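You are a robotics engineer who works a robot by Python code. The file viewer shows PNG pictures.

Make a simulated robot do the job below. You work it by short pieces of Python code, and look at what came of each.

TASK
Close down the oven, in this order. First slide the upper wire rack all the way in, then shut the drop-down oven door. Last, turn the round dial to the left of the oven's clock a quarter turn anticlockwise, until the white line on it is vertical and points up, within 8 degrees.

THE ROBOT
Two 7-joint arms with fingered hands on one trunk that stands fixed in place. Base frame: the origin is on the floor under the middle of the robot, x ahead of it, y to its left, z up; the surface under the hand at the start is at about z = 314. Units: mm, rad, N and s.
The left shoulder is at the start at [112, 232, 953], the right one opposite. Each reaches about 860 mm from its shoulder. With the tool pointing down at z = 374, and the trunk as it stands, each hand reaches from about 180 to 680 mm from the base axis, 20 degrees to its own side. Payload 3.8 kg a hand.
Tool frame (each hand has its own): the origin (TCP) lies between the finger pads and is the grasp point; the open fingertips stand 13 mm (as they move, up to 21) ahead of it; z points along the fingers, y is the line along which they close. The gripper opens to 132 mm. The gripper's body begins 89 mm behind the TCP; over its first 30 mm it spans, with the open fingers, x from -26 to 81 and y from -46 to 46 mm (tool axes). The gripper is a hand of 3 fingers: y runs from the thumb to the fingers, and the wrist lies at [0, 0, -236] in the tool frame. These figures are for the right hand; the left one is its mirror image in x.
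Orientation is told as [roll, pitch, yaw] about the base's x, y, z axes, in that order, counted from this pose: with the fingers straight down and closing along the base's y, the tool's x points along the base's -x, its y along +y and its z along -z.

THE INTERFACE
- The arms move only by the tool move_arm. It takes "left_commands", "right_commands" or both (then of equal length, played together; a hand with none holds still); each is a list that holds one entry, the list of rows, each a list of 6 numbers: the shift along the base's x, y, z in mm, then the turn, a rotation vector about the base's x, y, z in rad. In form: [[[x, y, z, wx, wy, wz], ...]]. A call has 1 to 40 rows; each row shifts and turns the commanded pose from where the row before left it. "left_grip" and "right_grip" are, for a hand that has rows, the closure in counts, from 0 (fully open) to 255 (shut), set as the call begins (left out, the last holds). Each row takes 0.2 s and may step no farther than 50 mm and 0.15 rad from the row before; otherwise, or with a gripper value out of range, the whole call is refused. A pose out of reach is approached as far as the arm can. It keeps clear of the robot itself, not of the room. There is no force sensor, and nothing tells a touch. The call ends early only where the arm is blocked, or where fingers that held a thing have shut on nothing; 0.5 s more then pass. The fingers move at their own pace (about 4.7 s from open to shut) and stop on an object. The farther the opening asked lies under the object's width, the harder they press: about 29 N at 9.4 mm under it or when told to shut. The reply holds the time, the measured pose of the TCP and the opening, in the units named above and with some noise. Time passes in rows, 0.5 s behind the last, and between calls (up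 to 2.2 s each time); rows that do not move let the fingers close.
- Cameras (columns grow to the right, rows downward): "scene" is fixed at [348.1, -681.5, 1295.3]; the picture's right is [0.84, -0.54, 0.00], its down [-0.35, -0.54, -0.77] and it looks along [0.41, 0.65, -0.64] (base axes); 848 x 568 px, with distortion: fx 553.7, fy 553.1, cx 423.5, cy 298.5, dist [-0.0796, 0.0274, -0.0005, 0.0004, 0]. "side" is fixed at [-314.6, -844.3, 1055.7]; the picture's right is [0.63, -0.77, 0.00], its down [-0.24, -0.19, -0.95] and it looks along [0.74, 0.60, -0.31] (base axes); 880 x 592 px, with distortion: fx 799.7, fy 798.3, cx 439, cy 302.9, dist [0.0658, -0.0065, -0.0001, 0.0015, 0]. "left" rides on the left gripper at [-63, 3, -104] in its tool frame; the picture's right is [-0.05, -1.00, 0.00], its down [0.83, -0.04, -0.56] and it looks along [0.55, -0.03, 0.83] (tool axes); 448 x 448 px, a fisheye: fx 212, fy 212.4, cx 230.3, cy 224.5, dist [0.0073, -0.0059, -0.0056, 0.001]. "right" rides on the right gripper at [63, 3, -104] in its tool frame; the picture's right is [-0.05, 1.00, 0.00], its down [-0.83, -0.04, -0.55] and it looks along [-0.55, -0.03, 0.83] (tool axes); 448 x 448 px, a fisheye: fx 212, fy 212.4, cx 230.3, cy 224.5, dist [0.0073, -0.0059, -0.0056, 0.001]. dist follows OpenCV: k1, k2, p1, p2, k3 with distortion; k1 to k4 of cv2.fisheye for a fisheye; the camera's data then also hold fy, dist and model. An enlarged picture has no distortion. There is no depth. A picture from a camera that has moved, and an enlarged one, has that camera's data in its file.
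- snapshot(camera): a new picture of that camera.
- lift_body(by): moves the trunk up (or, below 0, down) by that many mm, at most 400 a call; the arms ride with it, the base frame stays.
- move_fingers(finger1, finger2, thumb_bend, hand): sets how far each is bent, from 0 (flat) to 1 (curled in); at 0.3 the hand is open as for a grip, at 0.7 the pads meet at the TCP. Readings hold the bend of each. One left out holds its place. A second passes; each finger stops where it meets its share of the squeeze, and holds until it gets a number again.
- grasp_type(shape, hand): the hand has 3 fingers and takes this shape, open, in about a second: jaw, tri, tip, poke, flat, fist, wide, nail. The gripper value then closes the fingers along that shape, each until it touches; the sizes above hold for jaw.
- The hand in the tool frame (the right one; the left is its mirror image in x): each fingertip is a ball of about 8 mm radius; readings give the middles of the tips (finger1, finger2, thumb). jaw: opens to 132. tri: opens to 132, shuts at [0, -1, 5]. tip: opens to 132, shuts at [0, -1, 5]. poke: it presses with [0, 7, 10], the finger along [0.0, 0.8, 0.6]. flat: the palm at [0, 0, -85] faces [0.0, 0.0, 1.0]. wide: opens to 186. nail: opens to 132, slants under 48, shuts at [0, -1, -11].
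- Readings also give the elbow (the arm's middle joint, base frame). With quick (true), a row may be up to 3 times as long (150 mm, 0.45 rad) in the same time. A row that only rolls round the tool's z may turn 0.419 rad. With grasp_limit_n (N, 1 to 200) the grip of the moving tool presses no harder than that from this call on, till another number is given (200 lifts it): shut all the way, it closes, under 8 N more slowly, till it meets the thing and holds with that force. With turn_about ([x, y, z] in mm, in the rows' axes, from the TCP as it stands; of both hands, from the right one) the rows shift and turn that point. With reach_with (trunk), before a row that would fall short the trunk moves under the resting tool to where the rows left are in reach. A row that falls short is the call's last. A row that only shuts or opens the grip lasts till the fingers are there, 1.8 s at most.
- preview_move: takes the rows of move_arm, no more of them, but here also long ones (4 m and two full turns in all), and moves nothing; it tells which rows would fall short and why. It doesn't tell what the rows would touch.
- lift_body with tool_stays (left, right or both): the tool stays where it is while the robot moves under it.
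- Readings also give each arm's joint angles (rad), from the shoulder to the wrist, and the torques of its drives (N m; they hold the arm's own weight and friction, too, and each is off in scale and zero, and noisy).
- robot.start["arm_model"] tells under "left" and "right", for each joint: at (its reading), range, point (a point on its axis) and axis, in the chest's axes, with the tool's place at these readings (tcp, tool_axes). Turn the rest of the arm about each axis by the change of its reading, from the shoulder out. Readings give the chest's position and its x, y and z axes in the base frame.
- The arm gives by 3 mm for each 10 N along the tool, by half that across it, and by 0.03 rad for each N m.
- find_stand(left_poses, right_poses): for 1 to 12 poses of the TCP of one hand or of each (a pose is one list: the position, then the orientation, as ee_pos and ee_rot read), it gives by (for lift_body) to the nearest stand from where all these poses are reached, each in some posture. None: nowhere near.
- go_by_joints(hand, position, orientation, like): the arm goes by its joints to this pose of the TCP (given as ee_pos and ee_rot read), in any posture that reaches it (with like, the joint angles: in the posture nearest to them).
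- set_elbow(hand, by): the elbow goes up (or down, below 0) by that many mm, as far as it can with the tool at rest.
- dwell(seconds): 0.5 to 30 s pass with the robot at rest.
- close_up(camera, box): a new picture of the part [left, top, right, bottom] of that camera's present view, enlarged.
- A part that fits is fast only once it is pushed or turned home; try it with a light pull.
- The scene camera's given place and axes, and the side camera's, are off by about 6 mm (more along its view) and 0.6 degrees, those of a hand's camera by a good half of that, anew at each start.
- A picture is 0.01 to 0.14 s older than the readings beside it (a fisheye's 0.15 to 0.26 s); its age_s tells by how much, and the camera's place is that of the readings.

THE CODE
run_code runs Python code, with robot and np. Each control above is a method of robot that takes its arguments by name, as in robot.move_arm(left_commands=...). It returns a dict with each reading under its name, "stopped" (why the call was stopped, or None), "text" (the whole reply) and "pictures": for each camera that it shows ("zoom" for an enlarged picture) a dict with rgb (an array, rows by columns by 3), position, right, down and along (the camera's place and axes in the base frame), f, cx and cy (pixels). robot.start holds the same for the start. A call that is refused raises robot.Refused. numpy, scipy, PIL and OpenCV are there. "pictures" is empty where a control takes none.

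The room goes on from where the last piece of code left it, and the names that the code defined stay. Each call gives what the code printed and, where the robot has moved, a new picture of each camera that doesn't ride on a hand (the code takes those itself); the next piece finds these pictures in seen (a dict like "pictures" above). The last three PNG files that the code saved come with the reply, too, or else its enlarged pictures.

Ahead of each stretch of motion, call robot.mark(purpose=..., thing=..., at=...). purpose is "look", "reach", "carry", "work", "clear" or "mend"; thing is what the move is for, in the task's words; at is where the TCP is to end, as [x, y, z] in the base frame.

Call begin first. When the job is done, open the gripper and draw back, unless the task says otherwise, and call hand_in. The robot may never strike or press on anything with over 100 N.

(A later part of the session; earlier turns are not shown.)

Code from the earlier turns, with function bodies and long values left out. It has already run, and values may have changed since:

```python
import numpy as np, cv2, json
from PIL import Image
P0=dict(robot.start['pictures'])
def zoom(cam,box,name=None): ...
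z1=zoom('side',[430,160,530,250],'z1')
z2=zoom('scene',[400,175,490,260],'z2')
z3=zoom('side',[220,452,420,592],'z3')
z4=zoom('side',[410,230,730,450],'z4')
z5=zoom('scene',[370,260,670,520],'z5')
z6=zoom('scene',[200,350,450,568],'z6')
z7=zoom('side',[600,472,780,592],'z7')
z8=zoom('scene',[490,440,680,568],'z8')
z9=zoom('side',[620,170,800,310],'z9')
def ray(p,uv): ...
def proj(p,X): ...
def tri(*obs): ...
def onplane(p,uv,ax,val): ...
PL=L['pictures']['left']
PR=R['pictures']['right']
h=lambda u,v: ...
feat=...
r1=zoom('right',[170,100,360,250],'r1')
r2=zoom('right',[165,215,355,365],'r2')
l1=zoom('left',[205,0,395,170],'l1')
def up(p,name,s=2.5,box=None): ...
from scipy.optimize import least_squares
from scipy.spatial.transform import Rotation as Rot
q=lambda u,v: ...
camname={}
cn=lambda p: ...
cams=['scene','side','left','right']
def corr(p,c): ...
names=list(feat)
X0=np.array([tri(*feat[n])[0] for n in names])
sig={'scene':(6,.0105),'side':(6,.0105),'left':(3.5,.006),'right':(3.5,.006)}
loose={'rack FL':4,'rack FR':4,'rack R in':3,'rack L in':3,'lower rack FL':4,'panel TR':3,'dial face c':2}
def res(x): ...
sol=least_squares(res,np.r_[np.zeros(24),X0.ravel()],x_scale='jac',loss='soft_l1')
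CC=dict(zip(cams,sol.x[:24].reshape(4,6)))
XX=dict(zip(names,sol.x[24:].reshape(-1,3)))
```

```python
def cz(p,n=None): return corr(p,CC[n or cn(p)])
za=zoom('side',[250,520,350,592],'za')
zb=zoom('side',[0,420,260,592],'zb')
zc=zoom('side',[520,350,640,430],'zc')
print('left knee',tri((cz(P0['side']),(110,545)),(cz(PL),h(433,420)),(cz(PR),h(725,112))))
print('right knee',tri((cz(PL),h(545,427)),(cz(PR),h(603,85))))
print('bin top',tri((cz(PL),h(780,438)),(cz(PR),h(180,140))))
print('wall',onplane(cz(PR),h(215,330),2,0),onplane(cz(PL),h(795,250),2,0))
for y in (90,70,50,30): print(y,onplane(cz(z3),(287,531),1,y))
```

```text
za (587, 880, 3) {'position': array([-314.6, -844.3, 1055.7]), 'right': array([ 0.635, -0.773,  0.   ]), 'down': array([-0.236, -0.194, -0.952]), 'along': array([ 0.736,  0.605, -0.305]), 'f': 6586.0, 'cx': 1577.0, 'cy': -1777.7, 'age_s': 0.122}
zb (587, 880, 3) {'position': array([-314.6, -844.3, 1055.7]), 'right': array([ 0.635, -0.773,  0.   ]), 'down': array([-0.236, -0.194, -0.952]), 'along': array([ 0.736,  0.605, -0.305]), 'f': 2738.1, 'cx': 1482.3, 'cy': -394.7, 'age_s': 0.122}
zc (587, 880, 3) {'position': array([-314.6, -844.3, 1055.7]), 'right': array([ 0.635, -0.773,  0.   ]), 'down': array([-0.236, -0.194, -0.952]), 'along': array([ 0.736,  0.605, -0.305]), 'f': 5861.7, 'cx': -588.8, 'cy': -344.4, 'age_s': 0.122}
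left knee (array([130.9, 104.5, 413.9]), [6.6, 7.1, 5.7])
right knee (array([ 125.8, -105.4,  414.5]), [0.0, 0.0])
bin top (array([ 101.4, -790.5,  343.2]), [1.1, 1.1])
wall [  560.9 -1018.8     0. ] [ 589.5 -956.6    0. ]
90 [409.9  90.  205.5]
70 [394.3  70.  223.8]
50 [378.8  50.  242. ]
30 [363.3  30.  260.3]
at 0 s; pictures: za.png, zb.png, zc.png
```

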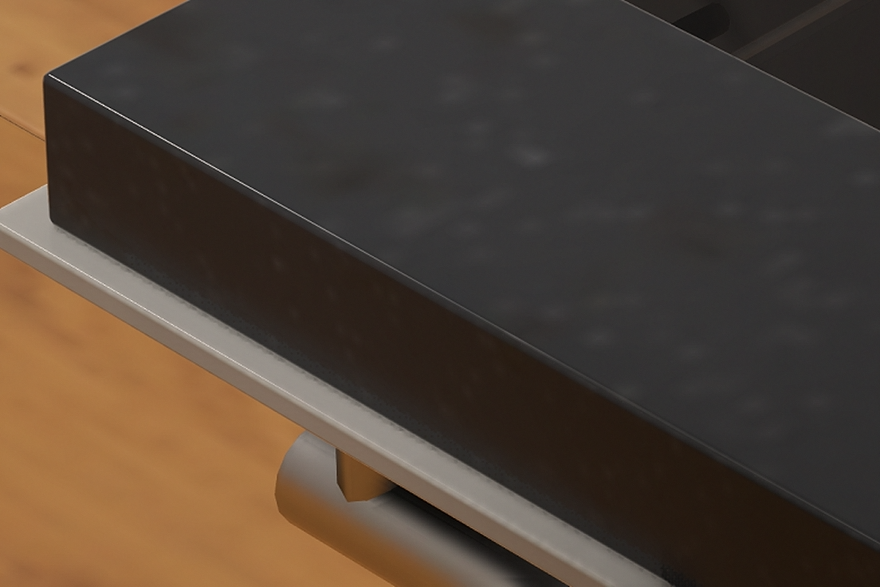

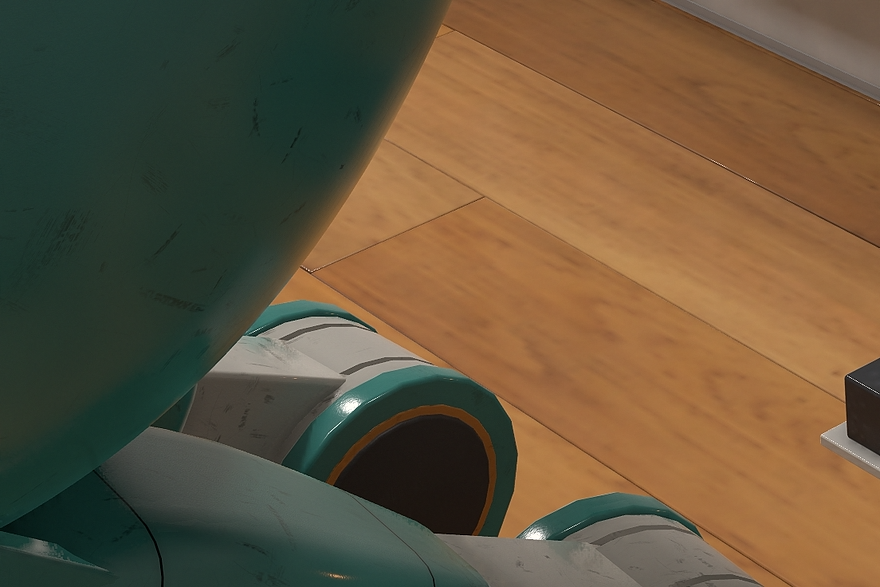

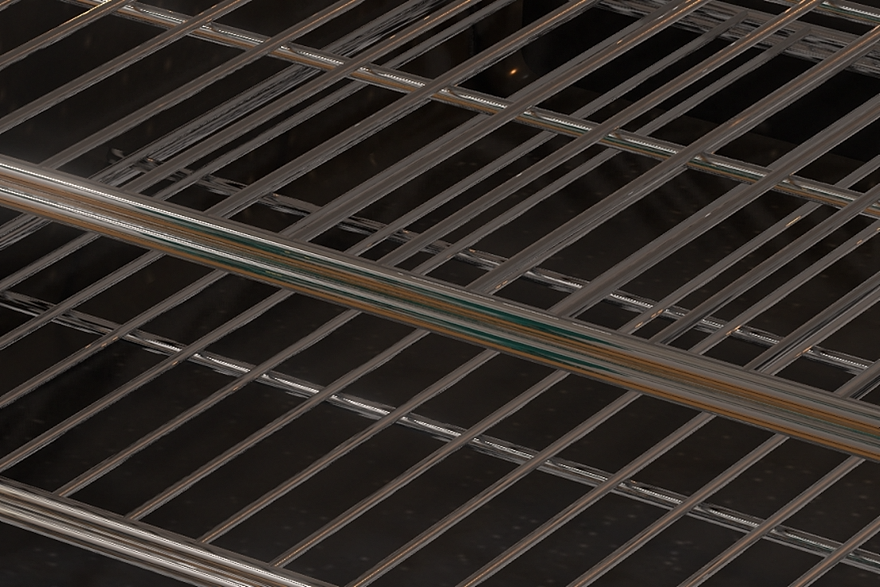

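```python
R0=np.diag([-1.,1,-1])
def Rof(rot): return Rot.from_euler('xyz',rot).as_matrix()@R0
def rotof(Rm): return Rot.from_matrix(Rm@R0.T).as_euler('xyz')
def Rtool(down,yaw=0,roll=0):
    # tool z: 'down' deg below horizontal, heading 'yaw'; roll about tool z
    return Rot.from_euler('z',yaw,degrees=True).as_matrix()@Rot.from_euler('y',-(90-down),degrees=True).as_matrix()@R0@Rot.from_euler('z',roll,degrees=True).as_matrix()
def pose(p,Rm): return [float(a) for a in p]+[float(a) for a in rotof(Rm)]
for name,kw in {
 'rack R 15':dict(right_poses=[pose([700,-182,534],Rtool(15)),pose([880,-182,534],Rtool(15))]),
 'rack R 25':dict(right_poses=[pose([700,-182,534],Rtool(25)),pose([880,-182,534],Rtool(25))]),
 'rack R 5':dict(right_poses=[pose([700,-182,534],Rtool(5)),pose([880,-182,534],Rtool(5))]),
 'door L side':dict(left_poses=[pose([480,80,245],Rtool(15,-55))]),
 'door L side 25':dict(left_poses=[pose([480,80,245],Rtool(25,-55))]),
 'door R handle':dict(right_poses=[pose([388,-350,231],Rtool(2,0,90))]),
 'door R handle-':dict(right_poses=[pose([388,-350,231],Rtool(2,0,-90))]),
 'door R edge':dict(right_poses=[pose([370,-350,250],Rtool(15,0,0))]),
 'dial L':dict(left_poses=[pose([810,-12,794],Rtool(1,0,45)),pose([810,-12,794],Rtool(1,0,-45))]),
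 'dial R':dict(right_poses=[pose([810,-12,794],Rtool(1,0,45)),pose([810,-12,794],Rtool(1,0,-45))]),
}.items():
    r=robot.find_stand(**kw);print(name,'|',r['text'])
for uv in [(0,160),(0,210),(440,281),(440,334),(878,401),(878,461)]: print(uv,onplane(cz(zc),uv,0,737))
for uv in [(260,152),(600,176),(1000,208)]: print(onplane(cz(l1),q(*uv),2,533))
```

```text
rack R 15 | by: -200.0
rack R 25 | by: -200.0
rack R 5 | by: -200.0
door L side | by: -200.0
door L side 25 | by: -200.0
door R handle | by: -200.0
door R handle- | by: -200.0
door R edge | by: -200.0
dial L | by: -100.0
dial R | by: -100.0
(0, 160) [ 737.  -155.5  537.1]
(0, 210) [ 737.  -155.9  524.8]
(440, 281) [ 737.  -269.9  538.4]
(440, 334) [ 737.  -270.6  526.1]
(878, 401) [ 737.  -372.6  539.7]
(878, 461) [ 737.  -373.6  526.4]
[733.5  40.7 533. ]
[ 735.1 -127.7  533. ]
[ 735.8 -331.5  533. ]
at 0 s; pictures: scene, side
```

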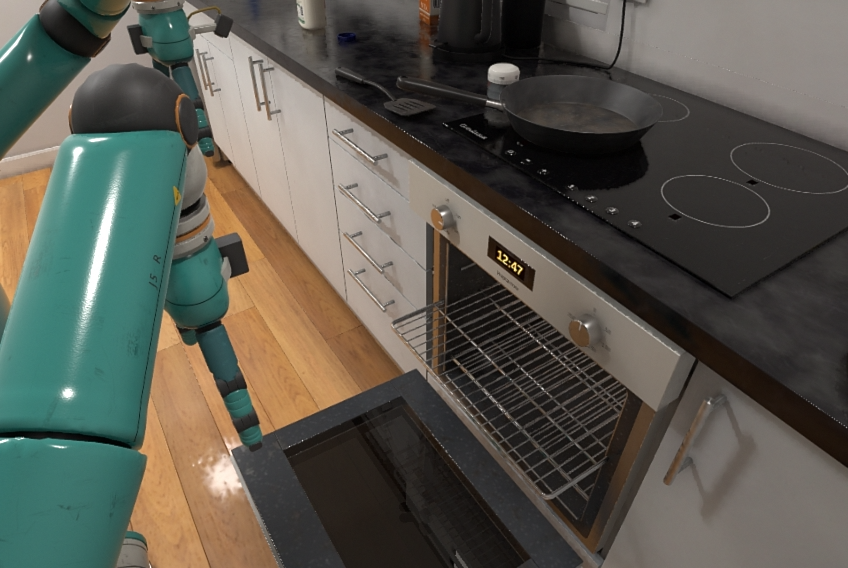

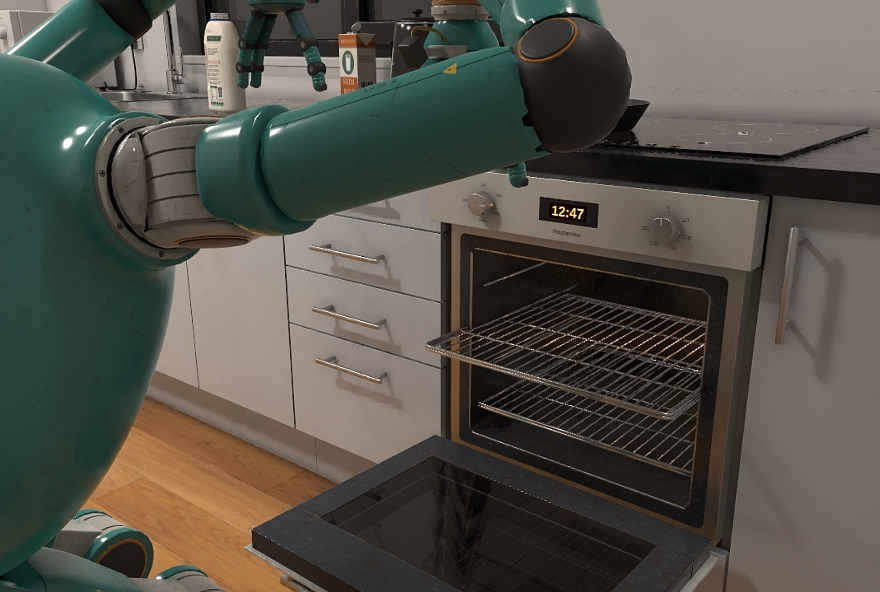

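```python
robot.mark(purpose='reach',thing='upper wire rack',at=[700,-182,532])
S=robot.lift_body(by=-200)
print(S['text'])
```

```text
clock: 3.1
left_ee_pos: [466.3, 74.8, 812.8]
left_ee_rot: [-0.002, -0.002, 0.0]
left_grip_width: 131.9
left_shape: jaw
left_bend: [0.3, 0.3, 0.3]
left_fingertips: [[-11.5, 73.9, 5.6], [12.0, 73.7, 5.1], [0.2, -75.3, 4.2]]
left_joint angles: [2.892, 1.009, -1.136, 1.702, -0.949, 2.011, -0.049]
left_joint torques: [18.21, 0.81, 3.06, -2.16, -0.07, -0.14, -0.07]
left_elbow: [429.6, 335.7, 903.6]
right_ee_pos: [393.9, -313.5, 717.3]
right_ee_rot: [0.004, 0.052, 0.002]
right_grip_width: 131.7
right_shape: jaw
right_bend: [0.3, 0.3, 0.3]
right_fingertips: [[12.6, 74.5, 4.3], [-12.1, 74.1, 4.9], [0.0, -74.8, 4.1]]
right_joint angles: [2.478, 1.897, -0.899, 2.215, 2.272, -2.011, -0.487]
right_joint torques: [4.1, 0.93, 4.67, -2.19, 0.04, 0.03, -0.01]
right_elbow: [257.3, -534.0, 816.1]
trunk travel left (down, up): [-35.0, 446.0]
chest position: [125.7, 0.1, 732.8]
chest axes: [[0.6764, 0.0, -0.7366], [0.0, 1.0, 0.0], [0.7366, 0.0, 0.6764]]
the right hand was carried 20.0 mm aside
at 3 s; pictures: scene, side
```

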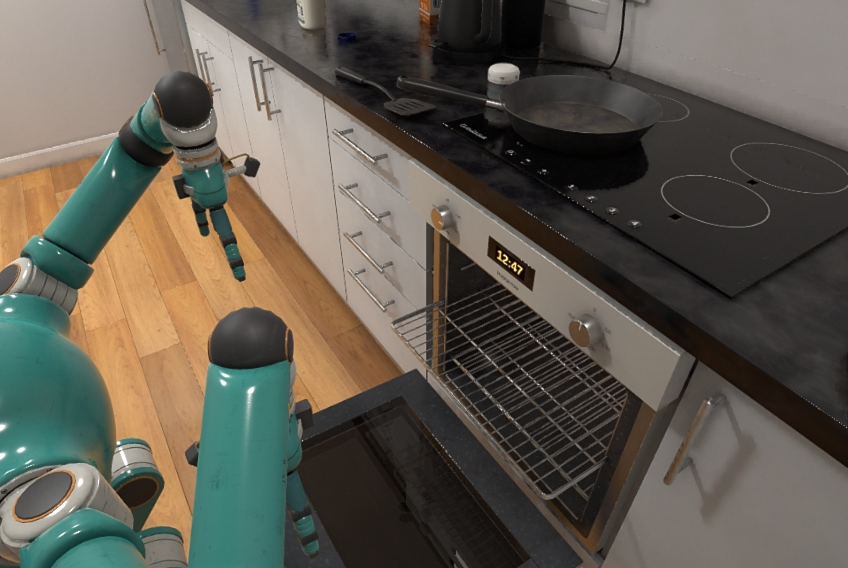

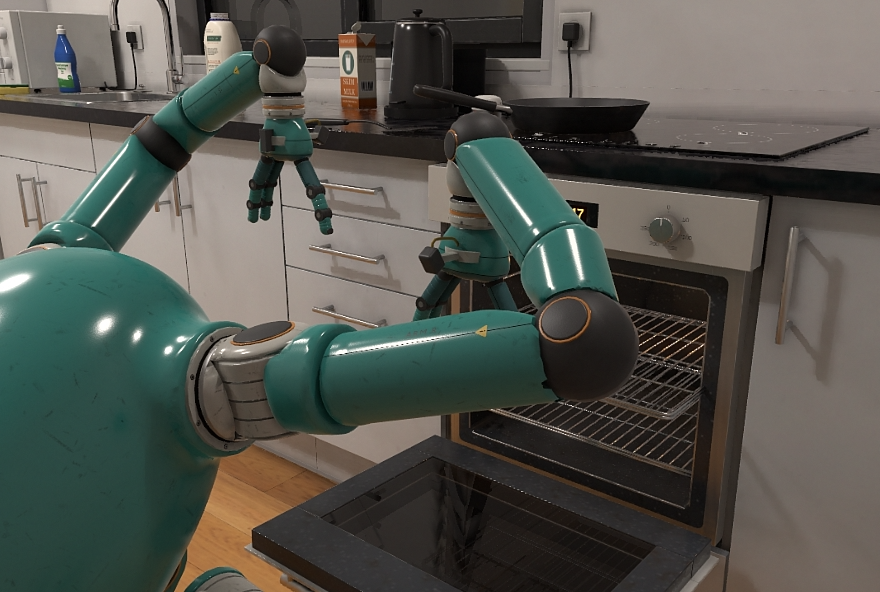

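```python
AM=robot.start['arm_model']
def fk(hand,qq,S_):
    m=AM[hand];pts=np.array(m['point']);ax=np.array(m['axis']);Rm=np.eye(3);t=np.zeros(3);J=[]
    for i in range(7):
        J.append(Rm@pts[i]+t)
        Ri=Rot.from_rotvec(ax[i]/np.linalg.norm(ax[i])*(qq[i]-m['at'][i])).as_matrix()
        t=Rm@(pts[i]-Ri@pts[i])+t;Rm=Rm@Ri
    C=np.array(S_['chest axes']).T;c=np.array(S_['chest position'])
    return C@(Rm@np.array(m['tcp'])+t)+c, C@Rm@np.array(m['tool_axes']).T, np.array(J)@C.T+c
for hd in('left','right'):
    p,Rm,J=fk(hd,S[hd+'_joint angles'],S);print(hd,p,rotof(Rm));print(J.round(0))
def cur(hd,S_=None):
    S_=S_ or S
    return np.array(S_[hd+'_ee_pos'],float),Rof(S_[hd+'_ee_rot'])
def rows_of(poses):
    return [[float(a) for a in np.r_[b[0]-a[0],Rot.from_matrix(b[1]@a[1].T).as_rotvec()]] for a,b in zip(poses[:-1],poses[1:])]
def ease(n,k=3):
    v=np.minimum(1,np.minimum(np.arange(n)+.7,np.arange(n)[::-1]+.7)/k);s=np.r_[0,np.cumsum(v)];return s/s[-1]
def bez(P,s):
    P=[np.array(p,float) for p in P]
    while len(P)>1:P=[a*(1-s)+b*s for a,b in zip(P[:-1],P[1:])]
    return P[0]
def path(P,Ra,Rb,n,k=3):
    w=Rot.from_matrix(Rb@Ra.T).as_rotvec()
    ss=np.linspace(0,1,200);pp=np.array([bez(P,s) for s in ss]);al=np.r_[0,np.cumsum(np.linalg.norm(np.diff(pp,axis=0),axis=1))]+ss*1e-6;al/=al[-1]
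    return [(bez(P,np.interp(s,al,ss)),Rot.from_rotvec(w*s).as_matrix()@Ra) for s in ease(n,k)]
def lim(rows):
    r=np.array(rows);return np.linalg.norm(r[:,:3],axis=1).max().round(1),np.linalg.norm(r[:,3:],axis=1).max().round(3)
def ik(hd,p,Rm,q0,S_=None):
    S_=S_ or S;rg=np.array(AM[hd]['range'])
    def f(qq):
        a,b,_=fk(hd,qq,S_);return np.r_[a-p,300*Rot.from_matrix(b@Rm.T).as_rotvec(),2*(qq-q0),.7*(qq-rg.mean(1))/(rg[:,1]-rg[:,0])*3]
    s=least_squares(f,np.clip(q0,rg[:,0]+1e-3,rg[:,1]-1e-3),bounds=(rg[:,0],rg[:,1]));return s.x,np.linalg.norm(s.fun[:6])
def track(hd,poses,q0,every=4):
    q0=np.array(q0)
    for i,(p,Rm) in enumerate(poses):
        q0,e=ik(hd,p,Rm,q0)
        if i%every==0 or i==len(poses)-1:
            J=fk(hd,q0,S)[2];print(i,p.round(0),q0.round(2),round(e,1),'elbow',J[3].round(0),'wrist',J[5].round(0))
    return q0
p,Rm=cur('right')
for roll in (0,90,-90):
    Rr=Rtool(12,0,roll)
    ps=path([p,[560,-210,560],[700,-182,532]],Rm,Rr,18)
    ps2=ps+path([ps[-1][0],[880,-182,532]],Rr,Rr,8)[1:]
    print(roll,lim(rows_of(ps2)),robot.preview_move(right_commands=[rows_of(ps2)])['text'])
    track('right',ps2,S['right_joint angles'],6)
```

```text
left [465.868  75.743 811.942] [-0.001 -0.001  0.001]
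[[ 139.  174.  718.]
 [ 171.  231.  740.]
 [ 247.  270.  785.]
 [ 429.  336.  906.]
 [ 457.  259.  962.]
 [ 466.   76. 1048.]
 [ 466.   76.  993.]]
right [ 393.646 -313.481  716.771] [ 0.003  0.052 -0.001]
[[ 139. -174.  718.]
 [ 173. -232.  732.]
 [ 192. -325.  752.]
 [ 256. -534.  816.]
 [ 316. -476.  871.]
 [ 406. -314.  953.]
 [ 403. -314.  898.]]
0 (np.float64(33.3), np.float64(0.092)) right hand would fall short: row 8, 9, 10, 11, 12 (row 8: joint 4, 6 at its end (1 is at the shoulder); short by 8.0 mm and 0.035 rad; another posture of the arm reaches the last pose; with reach_with the robot looks for a place from which the rows are in reach)
right fingertips at the last pose, as now bent (base frame): [[883.0, -107.0, 520.0], [888.0, -107.0, 543.0], [884.0, -256.0, 531.0]]
0 [ 394. -314.  717.] [ 2.6   1.9  -1.02  2.22  2.27 -2.01 -0.49] 0.2 elbow [ 255. -534.  817.] wrist [ 406. -314.  953.]
6 [ 476. -266.  647.] [ 2.1   1.87 -0.7   2.48  1.77 -1.59 -0.38] 0.0 elbow [ 266. -533.  805.] wrist [ 388. -267.  866.]
12 [ 593. -213.  570.] [ 1.22  0.68 -0.04  2.51  0.28 -1.95 -0.94] 4.9 elbow [ 332. -375.  473.] wrist [ 409. -213.  712.]
18 [ 700. -182.  532.] [ 1.08  0.71 -0.32  2.18 -0.28 -1.15 -0.68] 0.0 elbow [ 292. -389.  457.] wrist [ 469. -182.  581.]
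24 [ 853. -182.  532.] [ 1.44  0.7  -0.39  1.58 -0.18 -0.87 -0.65] 0.0 elbow [ 386. -350.  507.] wrist [ 622. -182.  581.]
26 [ 880. -182.  532.] [ 1.51  0.69 -0.42  1.45 -0.17 -0.8  -0.64] 0.0 elbow [ 403. -340.  519.] wrist [ 649. -182.  581.]
90 (np.float64(33.3), np.float64(0.13)) right hand would fall short: row 21, 22, 23, 24, 25, 26 (row 21: joint 2 at its end (1 is at the shoulder); short by 8.0 mm and 0.0 rad; another posture of the arm reaches the last pose; with reach_with the robot looks for a place from which the rows are in reach)
right fingertips at the last pose, as now bent (base frame): [[900.0, -170.0, 604.0], [900.0, -194.0, 604.0], [868.0, -181.0, 458.0]]
0 [ 394. -314.  717.] [ 2.6   1.9  -1.02  2.22  2.27 -2.01 -0.49] 0.2 elbow [ 255. -534.  817.] wrist [ 406. -314.  953.]
6 [ 476. -266.  647.] [ 2.08  2.12 -0.85  2.41  1.98 -1.23 -0.26] 0.0 elbow [ 193. -541.  825.] wrist [ 398. -326.  862.]
12 [ 593. -213.  570.] [ 1.08  1.63 -0.25  2.51  0.65 -1.04  0.89] 0.0 elbow [ 275. -542.  701.] wrist [ 405. -272.  701.]
18 [ 700. -182.  532.] [ 1.14  0.84 -0.43  2.18 -0.27 -1.19  1.04] 0.0 elbow [ 308. -415.  484.] wrist [ 469. -182.  581.]
24 [ 853. -182.  532.] [ 1.44  0.7  -0.39  1.58 -0.18 -0.87  0.92] 0.0 elbow [ 386. -350.  507.] wrist [ 622. -182.  581.]
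26 [ 880. -182.  532.] [ 1.5   0.66 -0.38  1.45 -0.17 -0.8   0.89] 0.0 elbow [ 401. -335.  514.] wrist [ 649. -182.  581.]
-90 (np.float64(33.3), np.float64(0.13)) right hand would fall short: row 8, 9, 10, 11 (row 8: joint 4, 6 at its end (1 is at the shoulder); short by 14.0 mm and 0.087 rad; another posture of the arm reaches the last pose; with reach_with the robot looks for a place from which the rows are in reach)
right fingertips at the last pose, as now bent (base frame): [[870.0, -193.0, 459.0], [870.0, -169.0, 459.0], [899.0, -182.0, 605.0]]
0 [ 394. -314.  717.] [ 2.6   1.9  -1.02  2.22  2.27 -2.01 -0.49] 0.2 elbow [ 255. -534.  817.] wrist [ 406. -314.  953.]
6 [ 476. -266.  647.] [ 2.22  1.56 -0.78  2.46  1.69 -2.01 -0.58] 0.0 elbow [ 357. -494.  784.] wrist [ 398. -208.  862.]
12 [ 593. -213.  570.] [ 1.87  1.26 -1.03  2.51  0.5  -1.96 -1.13] 0.1 elbow [ 407. -452.  678.] wrist [ 406. -154.  701.]
18 [ 700. -182.  532.] [ 1.63  1.25 -1.13  2.2  -0.22 -1.34 -1.5 ] 0.0 elbow [ 381. -464.  628.] wrist [ 469. -182.  581.]
24 [ 853. -182.  532.] [ 1.72  1.01 -0.99  1.59 -0.13 -0.93 -1.67] 0.0 elbow [ 422. -403.  605.] wrist [ 622. -182.  581.]
26 [ 880. -182.  532.] [ 1.75  0.96 -0.96  1.46 -0.12 -0.86 -1.7 ] 0.0 elbow [ 432. -387.  603.] wrist [ 649. -182.  581.]
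at 3 s; pictures: scene, side
```

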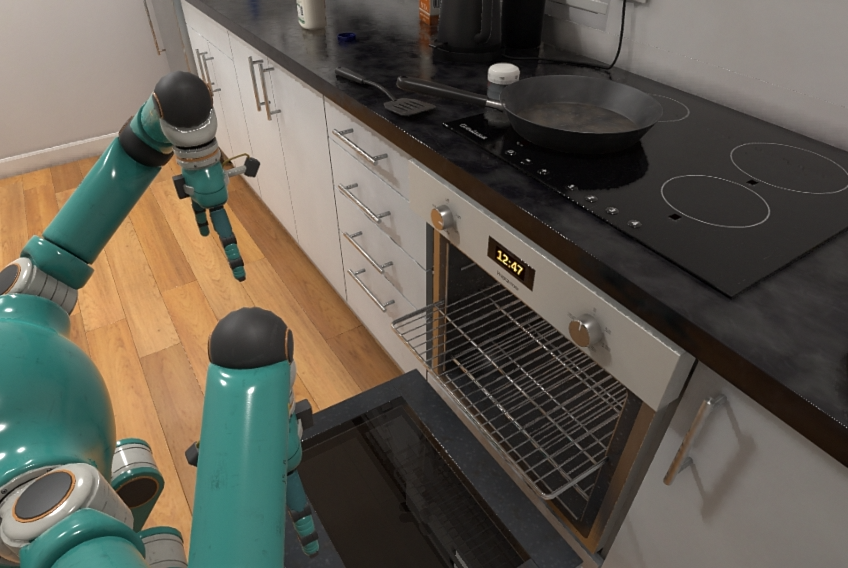

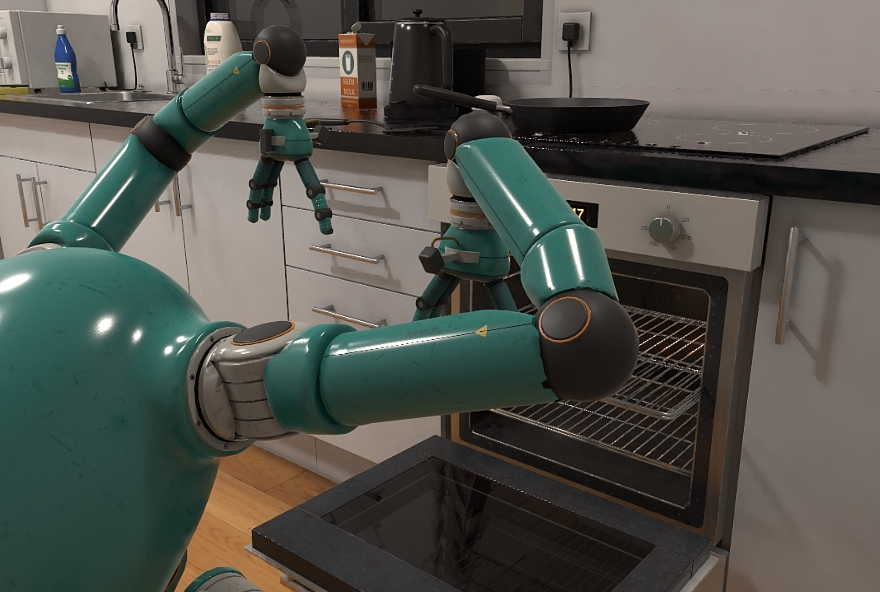

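```python
WZ=np.array([0,0,-236.])
def wpath(A,mids,B,n,k=3):
    ps=path([A[0]+A[1]@WZ]+list(mids)+[B[0]+B[1]@WZ],A[1],B[1],n,k)
    return [(w-Rm@WZ,Rm) for w,Rm in ps]
A=cur('right')
for roll in (90,-90,0):
  for mid in ([500,-280,780],[540,-260,780]):
    Rr=Rtool(8,0,roll)
    ps=wpath(A,[mid],(np.array([695.,-182,532]),Rr),22)
    ps2=ps+path([ps[-1][0],[885,-182,532]],Rr,Rr,8)[1:]
    r=robot.preview_move(right_commands=[rows_of(ps2)])
    print(roll,mid,lim(rows_of(ps2)),r['text'].split('\n')[0],max(p[0] for p,_ in ps))
print(r.keys())
```

```text
90 [500, -280, 780] (np.float64(35.2), np.float64(0.105)) every row is in reach 695.551745967402
90 [540, -260, 780] (np.float64(35.7), np.float64(0.105)) every row is in reach 700.4031085081499
-90 [500, -280, 780] (np.float64(35.2), np.float64(0.105)) every row is in reach 695.5413188959308
-90 [540, -260, 780] (np.float64(35.2), np.float64(0.105)) every row is in reach 700.3805826530815
0 [500, -280, 780] (np.float64(35.2), np.float64(0.076)) every row is in reach 695.2102272770703
0 [540, -260, 780] (np.float64(35.2), np.float64(0.076)) every row is in reach 699.9640423059669
dict_keys(['stopped', 'text', 'every row is in reach', 'right fingertips at the last pose, as now bent (base frame)', 'pictures'])
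at 3 s; pictures: scene, side
```

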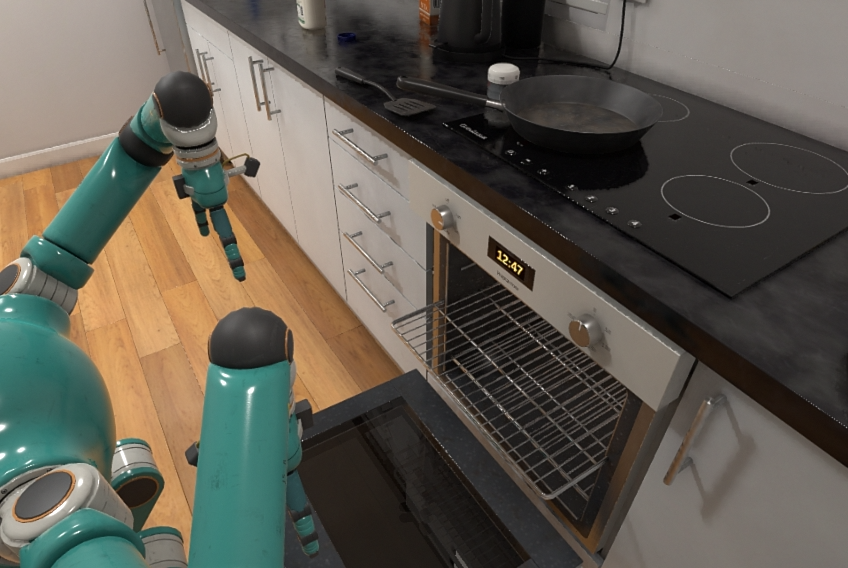

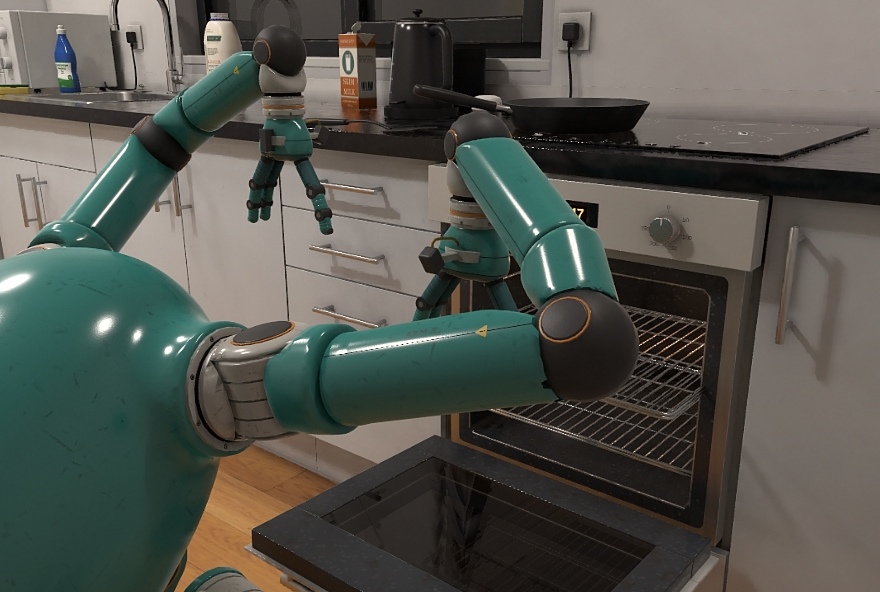

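```python
Rr=Rtool(8,0,90)
cmdR=(np.array([692.,-182,532]),Rr)
ps=wpath(cur('right'),[[495,-280,780]],cmdR,22)
rows=rows_of(ps)
pv=robot.preview_move(right_commands=[rows])['text'];print(pv)
def show(hd):
    print('stopped',S['stopped'])
    for k in('ee_pos','ee_rot','grip_width','bend','fingertips','joint angles','joint torques','elbow'):print(hd,k,S[hd+'_'+k])
    print(S['chest position'],[l for l in S['text'].split('\n') if not l.startswith(('left_','right_','chest','clock'))])
if pv.startswith('every'):
    robot.mark(purpose='reach',thing='upper wire rack',at=[692,-182,532])
    S=robot.move_arm(right_commands=[rows],right_grip=255);show('right')
    PR1=robot.snapshot(camera='right')['pictures']['right'];up(PR1,'right',2)
```

```text
every row is in reach
right fingertips at the last pose, as now bent (base frame): [[708.0, -170.0, 605.0], [708.0, -194.0, 605.0], [685.0, -181.0, 458.0]]
stopped None
right ee_pos [692.1, -180.7, 532.5]
right ee_rot [1.432, 0.0, -1.568]
right grip_width 2.8
right bend [0.7, 0.7, 0.68]
right fingertips [[11.7, 7.0, 3.9], [-11.6, 7.2, 4.9], [-1.0, -12.6, 3.6]]
right joint angles [1.609, 1.244, -1.164, 2.224, -0.332, -1.372, 1.686]
right joint torques [9.25, 8.68, 6.59, 2.16, -0.55, -0.11, 0.01]
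right elbow [375.1, -463.2, 618.1]
[127.1, 0.3, 729.3] ["right joints allow a turn about the tool's z of: [2.967, -5.585]", 'trunk travel left (down, up): [-35.0, 446.0]']
at 8 s; pictures: scene, side, right.png
```

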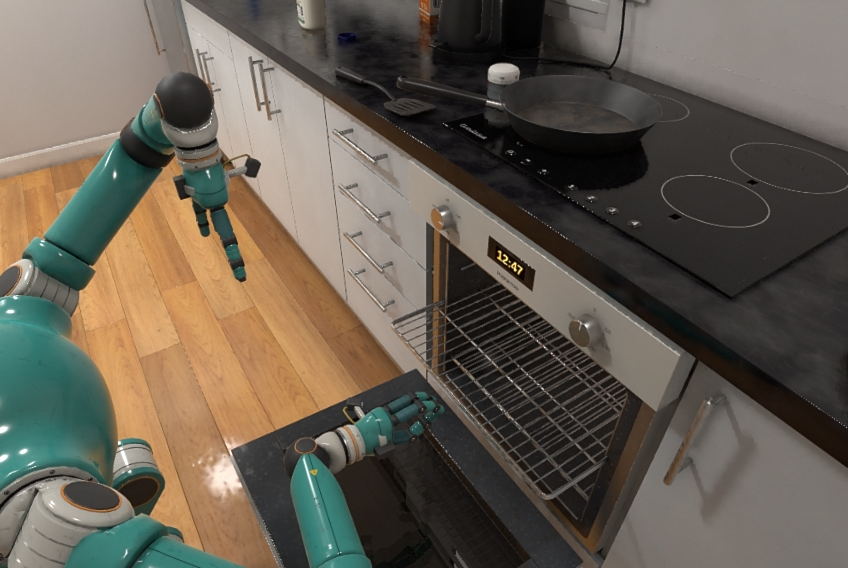

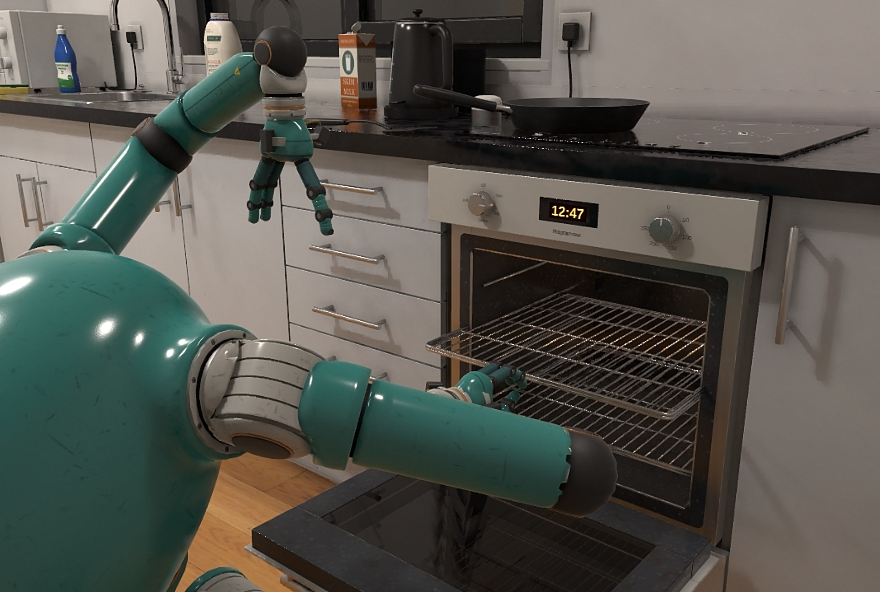

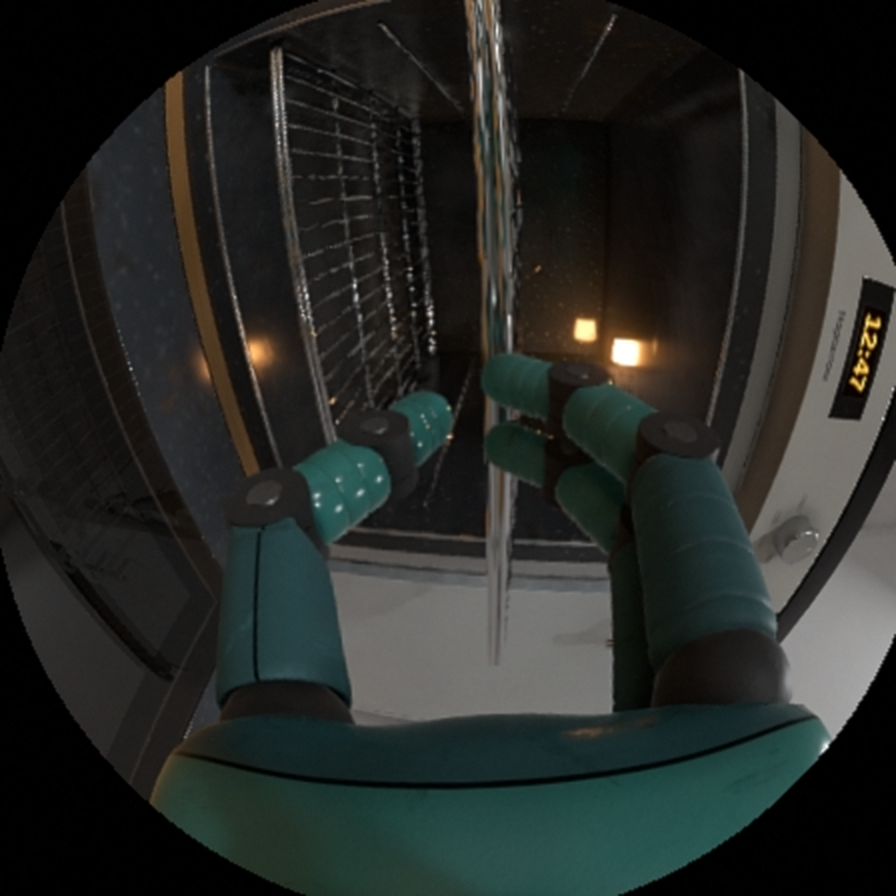

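```python
r=robot.snapshot(camera='right');PR1=r['pictures']['right'];print(r.keys())
rz=zoom('right',[190,130,310,250])
# hand camera correction expressed in the tool/camera frame
def handcorr(p,n):
    B0=np.array([P0[n][k] for k in('right','down','along')]).T;B=np.array([p[k] for k in('right','down','along')]).T
    return corr(p,np.r_[B@B0.T@CC[n][:3],B@B0.T@CC[n][3:]])
def overlay(p,pc,lines,name,s=2):
    im=cv2.resize(p['rgb'],None,fx=s,fy=s,interpolation=cv2.INTER_CUBIC)
    for ln in lines:
        for u in proj(pc,ln): cv2.circle(im,tuple(int(round(a)) for a in (u+.5)*s-.5),2,(255,0,0),-1)
    Image.fromarray(im).save(name+'.png')
p,Rm=cur('right')
ln=[np.linspace([737,-410,532],[737,40,532],31),np.linspace([885,-400,366],[885,40,366],15),[XX['clock TL'],XX['clock BL'],XX['clock BR']],[p+Rm@np.array(t) for t in ([12,8,5],[-12,8,5],[0,-9,4])]]
overlay(PR1,handcorr(PR1,'right'),ln,'o1');overlay(rz,handcorr(rz,'right'),ln,'o2')
zs=zoom('scene',[370,370,480,450]);overlay(zs,cz(zs),ln,'o3',1)
```

```text
dict_keys(['stopped', 'text', 'taken', 'pictures'])
None (448, 448, 3) {'position': array([ 589.6, -119. ,  551.5]), 'right': array([ 0.14 , -0.051,  0.989]), 'down': array([-0.552, -0.833,  0.035]), 'along': array([ 0.822, -0.551, -0.145]), 'f': 710.0, 'cx': 146.4, 'cy': 357.3, 'age_s': 0.209}
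None (572, 848, 3) {'position': array([ 348.1, -681.5, 1295.3]), 'right': array([ 0.842, -0.54 ,  0.   ]), 'down': array([-0.346, -0.539, -0.768]), 'along': array([ 0.414,  0.646, -0.641]), 'f': 3906.7, 'cx': 413.5, 'cy': -506.0, 'age_s': 0.127}
at 8 s; pictures: o1.png, o2.png, o3.png
```

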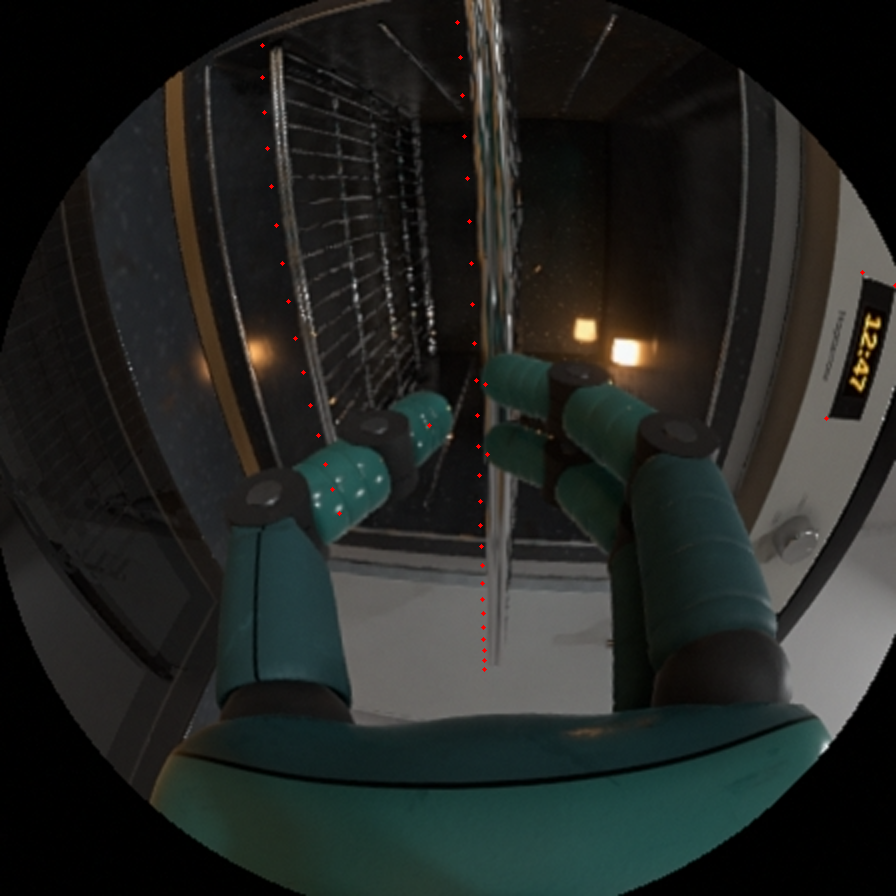

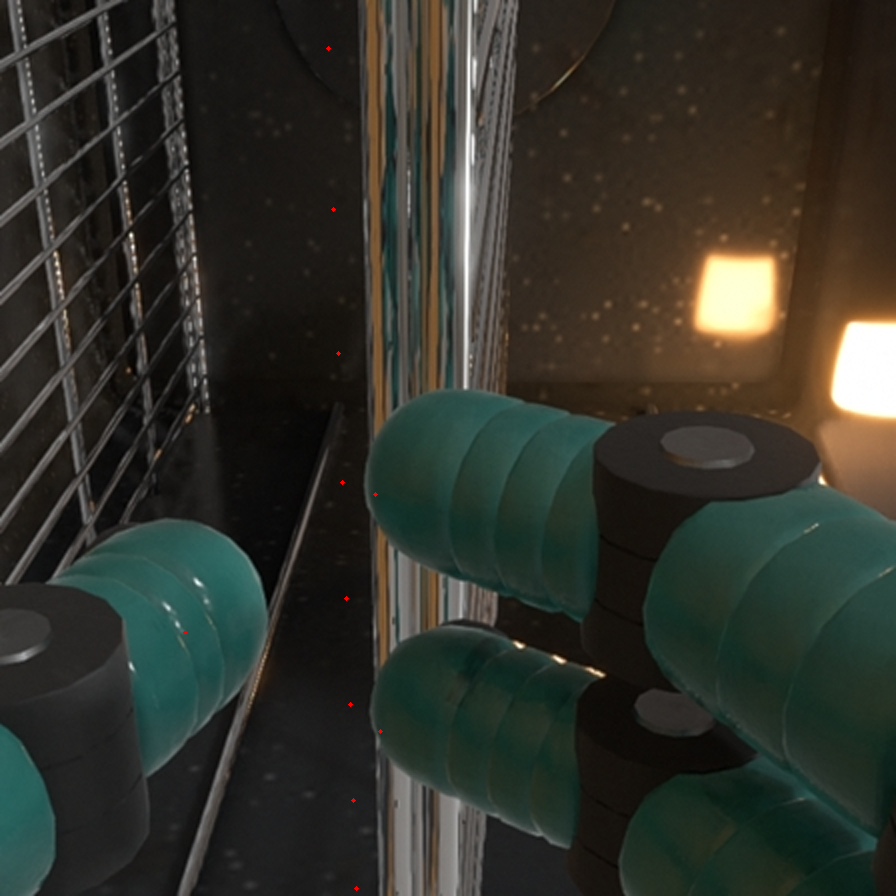

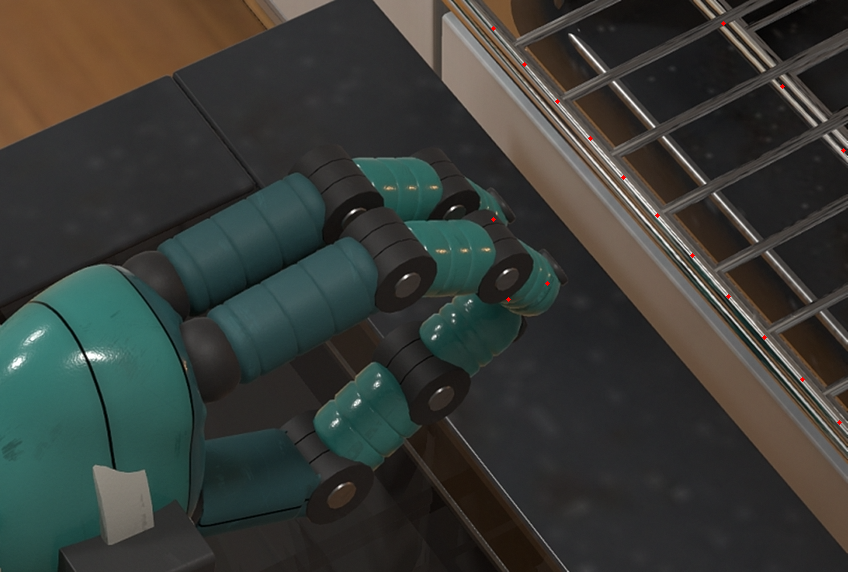

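```python
S0=robot.start
for hd,P_ in(('right',PR),('left',PL)):
    p,Rm=cur(hd,S0);T=[p+Rm@np.array(t) for t in S0[hd+'_fingertips']]
    uv=proj(P_,T);print(hd,uv)
    tiles=[]
    for u in uv:
        x0,y0=int(u[0])-25,int(u[1])-25
        im=cv2.resize(P_['rgb'][y0:y0+50,x0:x0+50],None,fx=8,fy=8,interpolation=cv2.INTER_CUBIC)
        im=np.clip(im*1.6,0,255).astype(np.uint8)
        c=tuple(int(round(a)) for a in (u-[x0,y0]+.5)*8-.5)
        d=np.linalg.norm(T[len(tiles)]-P_['position'])
        cv2.circle(im,c,int(8*212*8/d),(255,0,0),1);tiles.append(im)
    Image.fromarray(np.hstack(tiles)).save('t'+hd+'.png')
p,Rm=cur('right')
ln[3]=[p+Rm@np.array(t) for t in S['right_fingertips']]
zs2=zoom('side',[460,345,580,425]);overlay(zs2,cz(zs2),ln,'o3',1)
```

```text
right [[349.941 190.339]
 [341.126 222.974]
 [118.654 217.976]]
left [[111.273 188.452]
 [118.581 220.413]
 [341.843 215.909]]
None (587, 880, 3) {'position': array([-314.6, -844.3, 1055.7]), 'right': array([ 0.635, -0.773,  0.   ]), 'down': array([-0.236, -0.194, -0.952]), 'along': array([ 0.736,  0.605, -0.305]), 'f': 5855.7, 'cx': -151.6, 'cy': -307.9, 'age_s': 0.133}
at 8 s; pictures: tright.png, tleft.png, o3.png
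```

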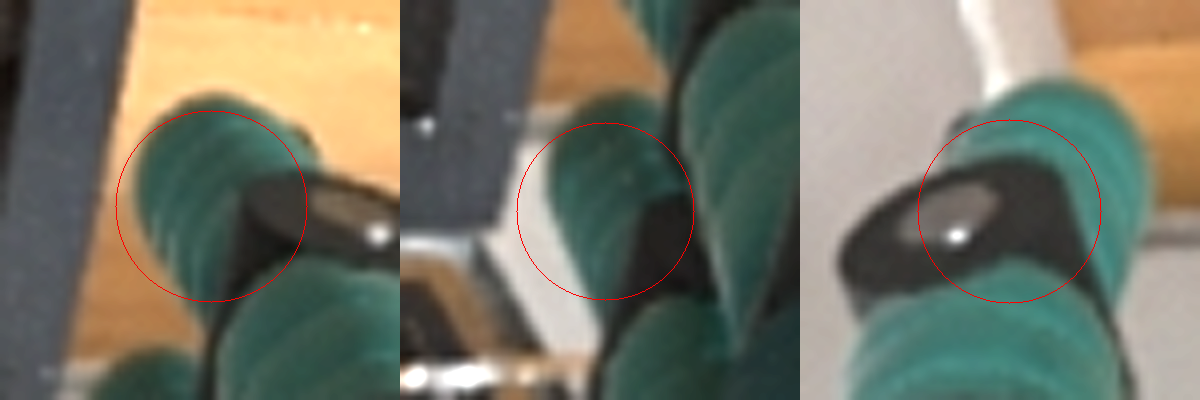

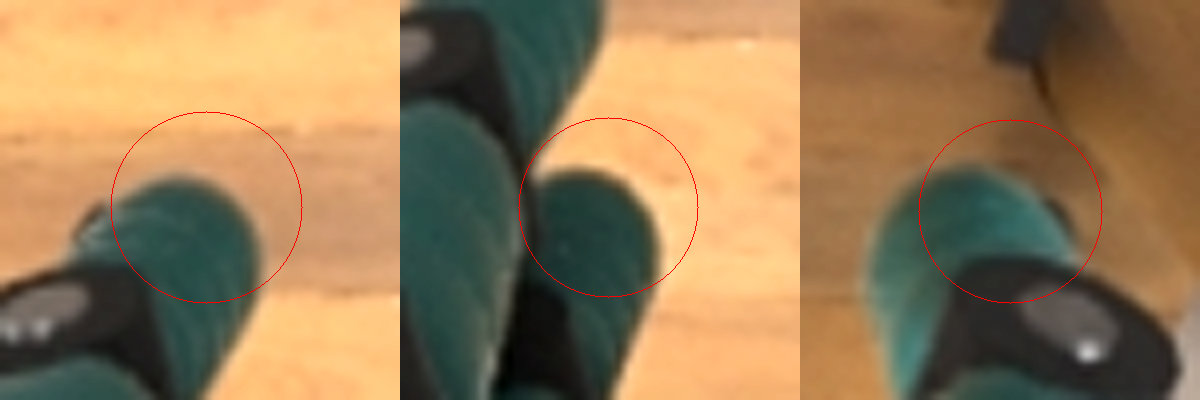

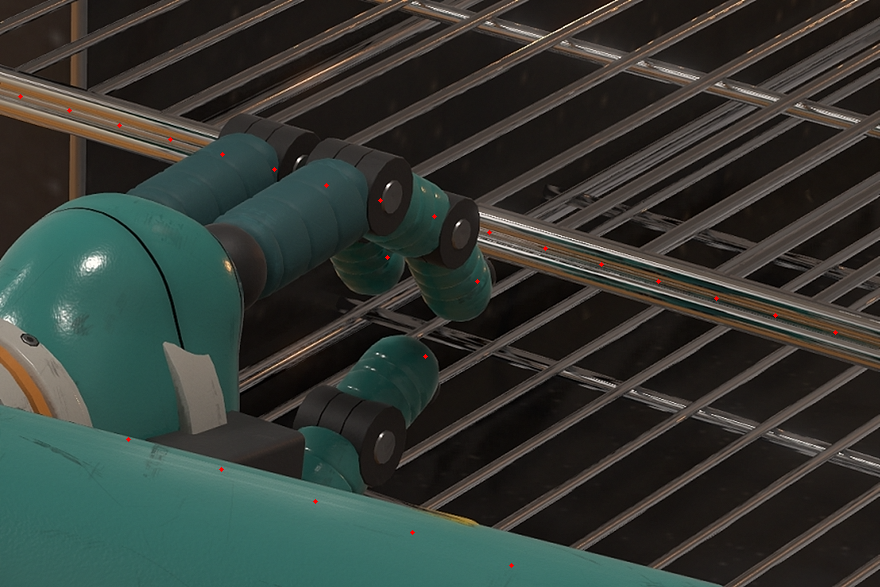

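```python
camname[tuple(np.round(PR1['position']))]='right'
def Bof(p): return np.array([p[k] for k in('right','down','along')]).T
def cw(p,C):
    n=cn(p);M=Bof(p)@Bof(P0[n]).T
    return corr(p,np.r_[M@C[n][:3],M@C[n][3:]])
def tipsw(hd,S_,dy=0):
    p,Rm=cur(hd,S_);return [p+Rm@(np.array(t)+[0,dy*s,0]) for t,s in zip(S_[hd+'_fingertips'],(1,1,-1))]
known=[]
for hd,P_,cs in(('right',PR,[(217,177),(626-400,166),(1068-800,162)]),('left',PL,[(178,258),(584-400,245),(953-800,252)])):
    T=tipsw(hd,S0)
    for X,u,c in zip(T,proj(P_,T),cs):
        known.append((P_,(np.array(c)+.5)/8-.5+[int(u[0])-25,int(u[1])-25],X,1.0))
S1=S
T=tipsw('right',S1,1.7)
for X,uv in zip(T,[(374,265),(461,290),(406,368)]): known.append((zs2,uv,X,1.2))
known.append((zs,(533,289),T[1],1.2))
T=tipsw('right',S1,2.7)
for X,uv in zip(T,[(452,477),(447,702),(182,605)]): known.append((rz,h(*uv),X,1.5))
known.append((z6,(243,226),tipsw('right',S0)[2],3.))
feat['clock BR'].append((PR1,h(864,278)));feat['clock BL'].append((PR1,h(829,418)))
print(proj(PR1,[XX['clock BR'],XX['clock BL']])*2, proj(cz(z6),tipsw('right',S0)))
```

```text
[[825.55  414.913]
 [861.122 269.305]] [[ 87.836 -34.834]
 [152.487 -56.852]
 [250.439 221.629]]
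at 8 s; pictures: none, as the robot has not moved
```

```python
feat['clock BR'][-1]=(PR1,h(829,418));feat['clock BL'][-1]=(PR1,h(864,278))
linobs=[(rz,h(417,10)),(rz,h(420,350)),(rz,h(423,880)),(zc,(0,185)),(zc,(440,307.5)),(zc,(878,431)),(zs2,(600,266)),(zs,(560,108)),(zs,(760,338)),(l1,q(600,176)),(l1,q(300,155)),(l1,q(1000,208))]
res0=None
def res(x):
    C=dict(zip(cams,x[:24].reshape(4,6)));bar=x[24:26];X=dict(zip(names,x[26:].reshape(-1,3)));r=[]
    for n in cams: r+=list(C[n][:3]/sig[n][0])+list(C[n][3:]/sig[n][1])
    sg=lambda p:{'scene':.0008,'side':.0006}.get(cn(p),.0025)*p['f']
    for n in names:
        for p,uv in feat[n]:
            r+=list((proj(cw(p,C),X[n])[0]-uv)/sg(p)/loose.get(n,1)/(3 if p is PR1 else 1))
    for p,uv,Xk,s in known:
        r+=list((proj(cw(p,C),Xk)[0]-uv)/p['f']*np.linalg.norm(Xk-p['position'])/s)
    for a,b in [('panel BL','panel BR'),('off tick','0 tick'),('door hinge L','door hinge R'),('door inner far L','door far R'),('window far L','window far R'),('window near L','window near R'),('clock BL','clock BR')]:
        r.append((X[a][2]-X[b][2])/.5)
    for a,b in [('rack FL','rack FR'),('rack FL','rack L in'),('rack FR','rack R in')]: r.append((X[a][2]-X[b][2])/2)
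    r+=list((X['clock TL']-X['clock BL'])[:2]/.5)
    t=X['panel BL']-X['panel BR'];t[2]=0;t/=np.linalg.norm(t);nn=np.cross(t,[0,0,1])
    for a in ['off tick','0 tick','clock TL','clock BR']: r.append((X[a]-X['panel BL'])@nn/1.)
    mid=(X['panel BL']+X['panel BR'])/2
    for a,b in [('door hinge L','door hinge R'),('door inner far L','door far R'),('window far L','window far R')]:
        r.append(((X[a]+X[b])/2-mid)@t/1.); r.append((X[a]-X[b])@nn/1.)
    for p,uv in linobs:
        o,d=ray(cw(p,C),uv);m=np.cross(d,t);m/=np.linalg.norm(m);r.append((np.array([bar[0],-182,bar[1]])-o)@m/1.5)
    return np.array(r)
sol=least_squares(res,np.r_[np.array([CC[n] for n in cams]).ravel(),737,533,np.array([XX[n] for n in names]).ravel()],x_scale='jac',loss='soft_l1')
CC=dict(zip(cams,sol.x[:24].reshape(4,6)));XX=dict(zip(names,sol.x[26:].reshape(-1,3)))
print(sol.cost,len(sol.fun),np.abs(sol.fun).max(),'bar',sol.x[24:26])
for n in cams: print(n,CC[n][:3].round(1),np.degrees(CC[n][3:]).round(2))
for n in names: print(n,XX[n].round(1))
```

```text
18.928907541462493 232 1.9776435832448618 bar [736.33  537.324]
scene [ -1.4 -11.5   8.7] [0.1  0.24 0.05]
side [ 3.1  4.1 -0.6] [ 0.26 -0.14 -0.3 ]
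left [ 4.3 -3.7  0.5] [ 0.09 -0.07  0.12]
right [ 1.5 -4.1  4.6] [-0.18  0.3   0.06]
dial face c [804.  -16.4 798.2]
line in [802.7 -23.8 798.1]
line out [803.  -35.6 798. ]
off tick [825.8 -15.7 822.8]
panel BL [825.7 110.  752.4]
clock TL [ 826.  -131.6  821.7]
clock BL [ 825.9 -131.5  782.5]
panel BR [ 826.6 -483.1  752.5]
panel TR [ 828.7 -483.1  853. ]
0 tick [ 826.2 -356.3  822.7]
rack FL [739.9  45.7 539.3]
rack FR [ 742.4 -417.9  539.2]
rack R in [ 869.2 -421.4  539. ]
rack L in [865.9  47.7 539.3]
lower rack FL [885.6  33.4 374.2]
door inner far L [366.4  97.  324.1]
door skin far L [359.5 111.8 288.5]
door hinge L [826.2  97.8 307.6]
door hinge R [ 826.7 -470.8  307.6]
window far L [460.4  41.1 320.4]
window near R [ 751.  -414.3  309.3]
frame BR [ 873.4 -462.6  266.7]
gasket BR [ 872.  -406.9  315.5]
door far R [ 367.2 -471.2  324.1]
clock BR [ 825.8 -240.   782.5]
window near L [750.6  41.6 309.4]
window far R [ 460.8 -414.9  320.4]
at 8 s; pictures: none, as the robot has not moved
```

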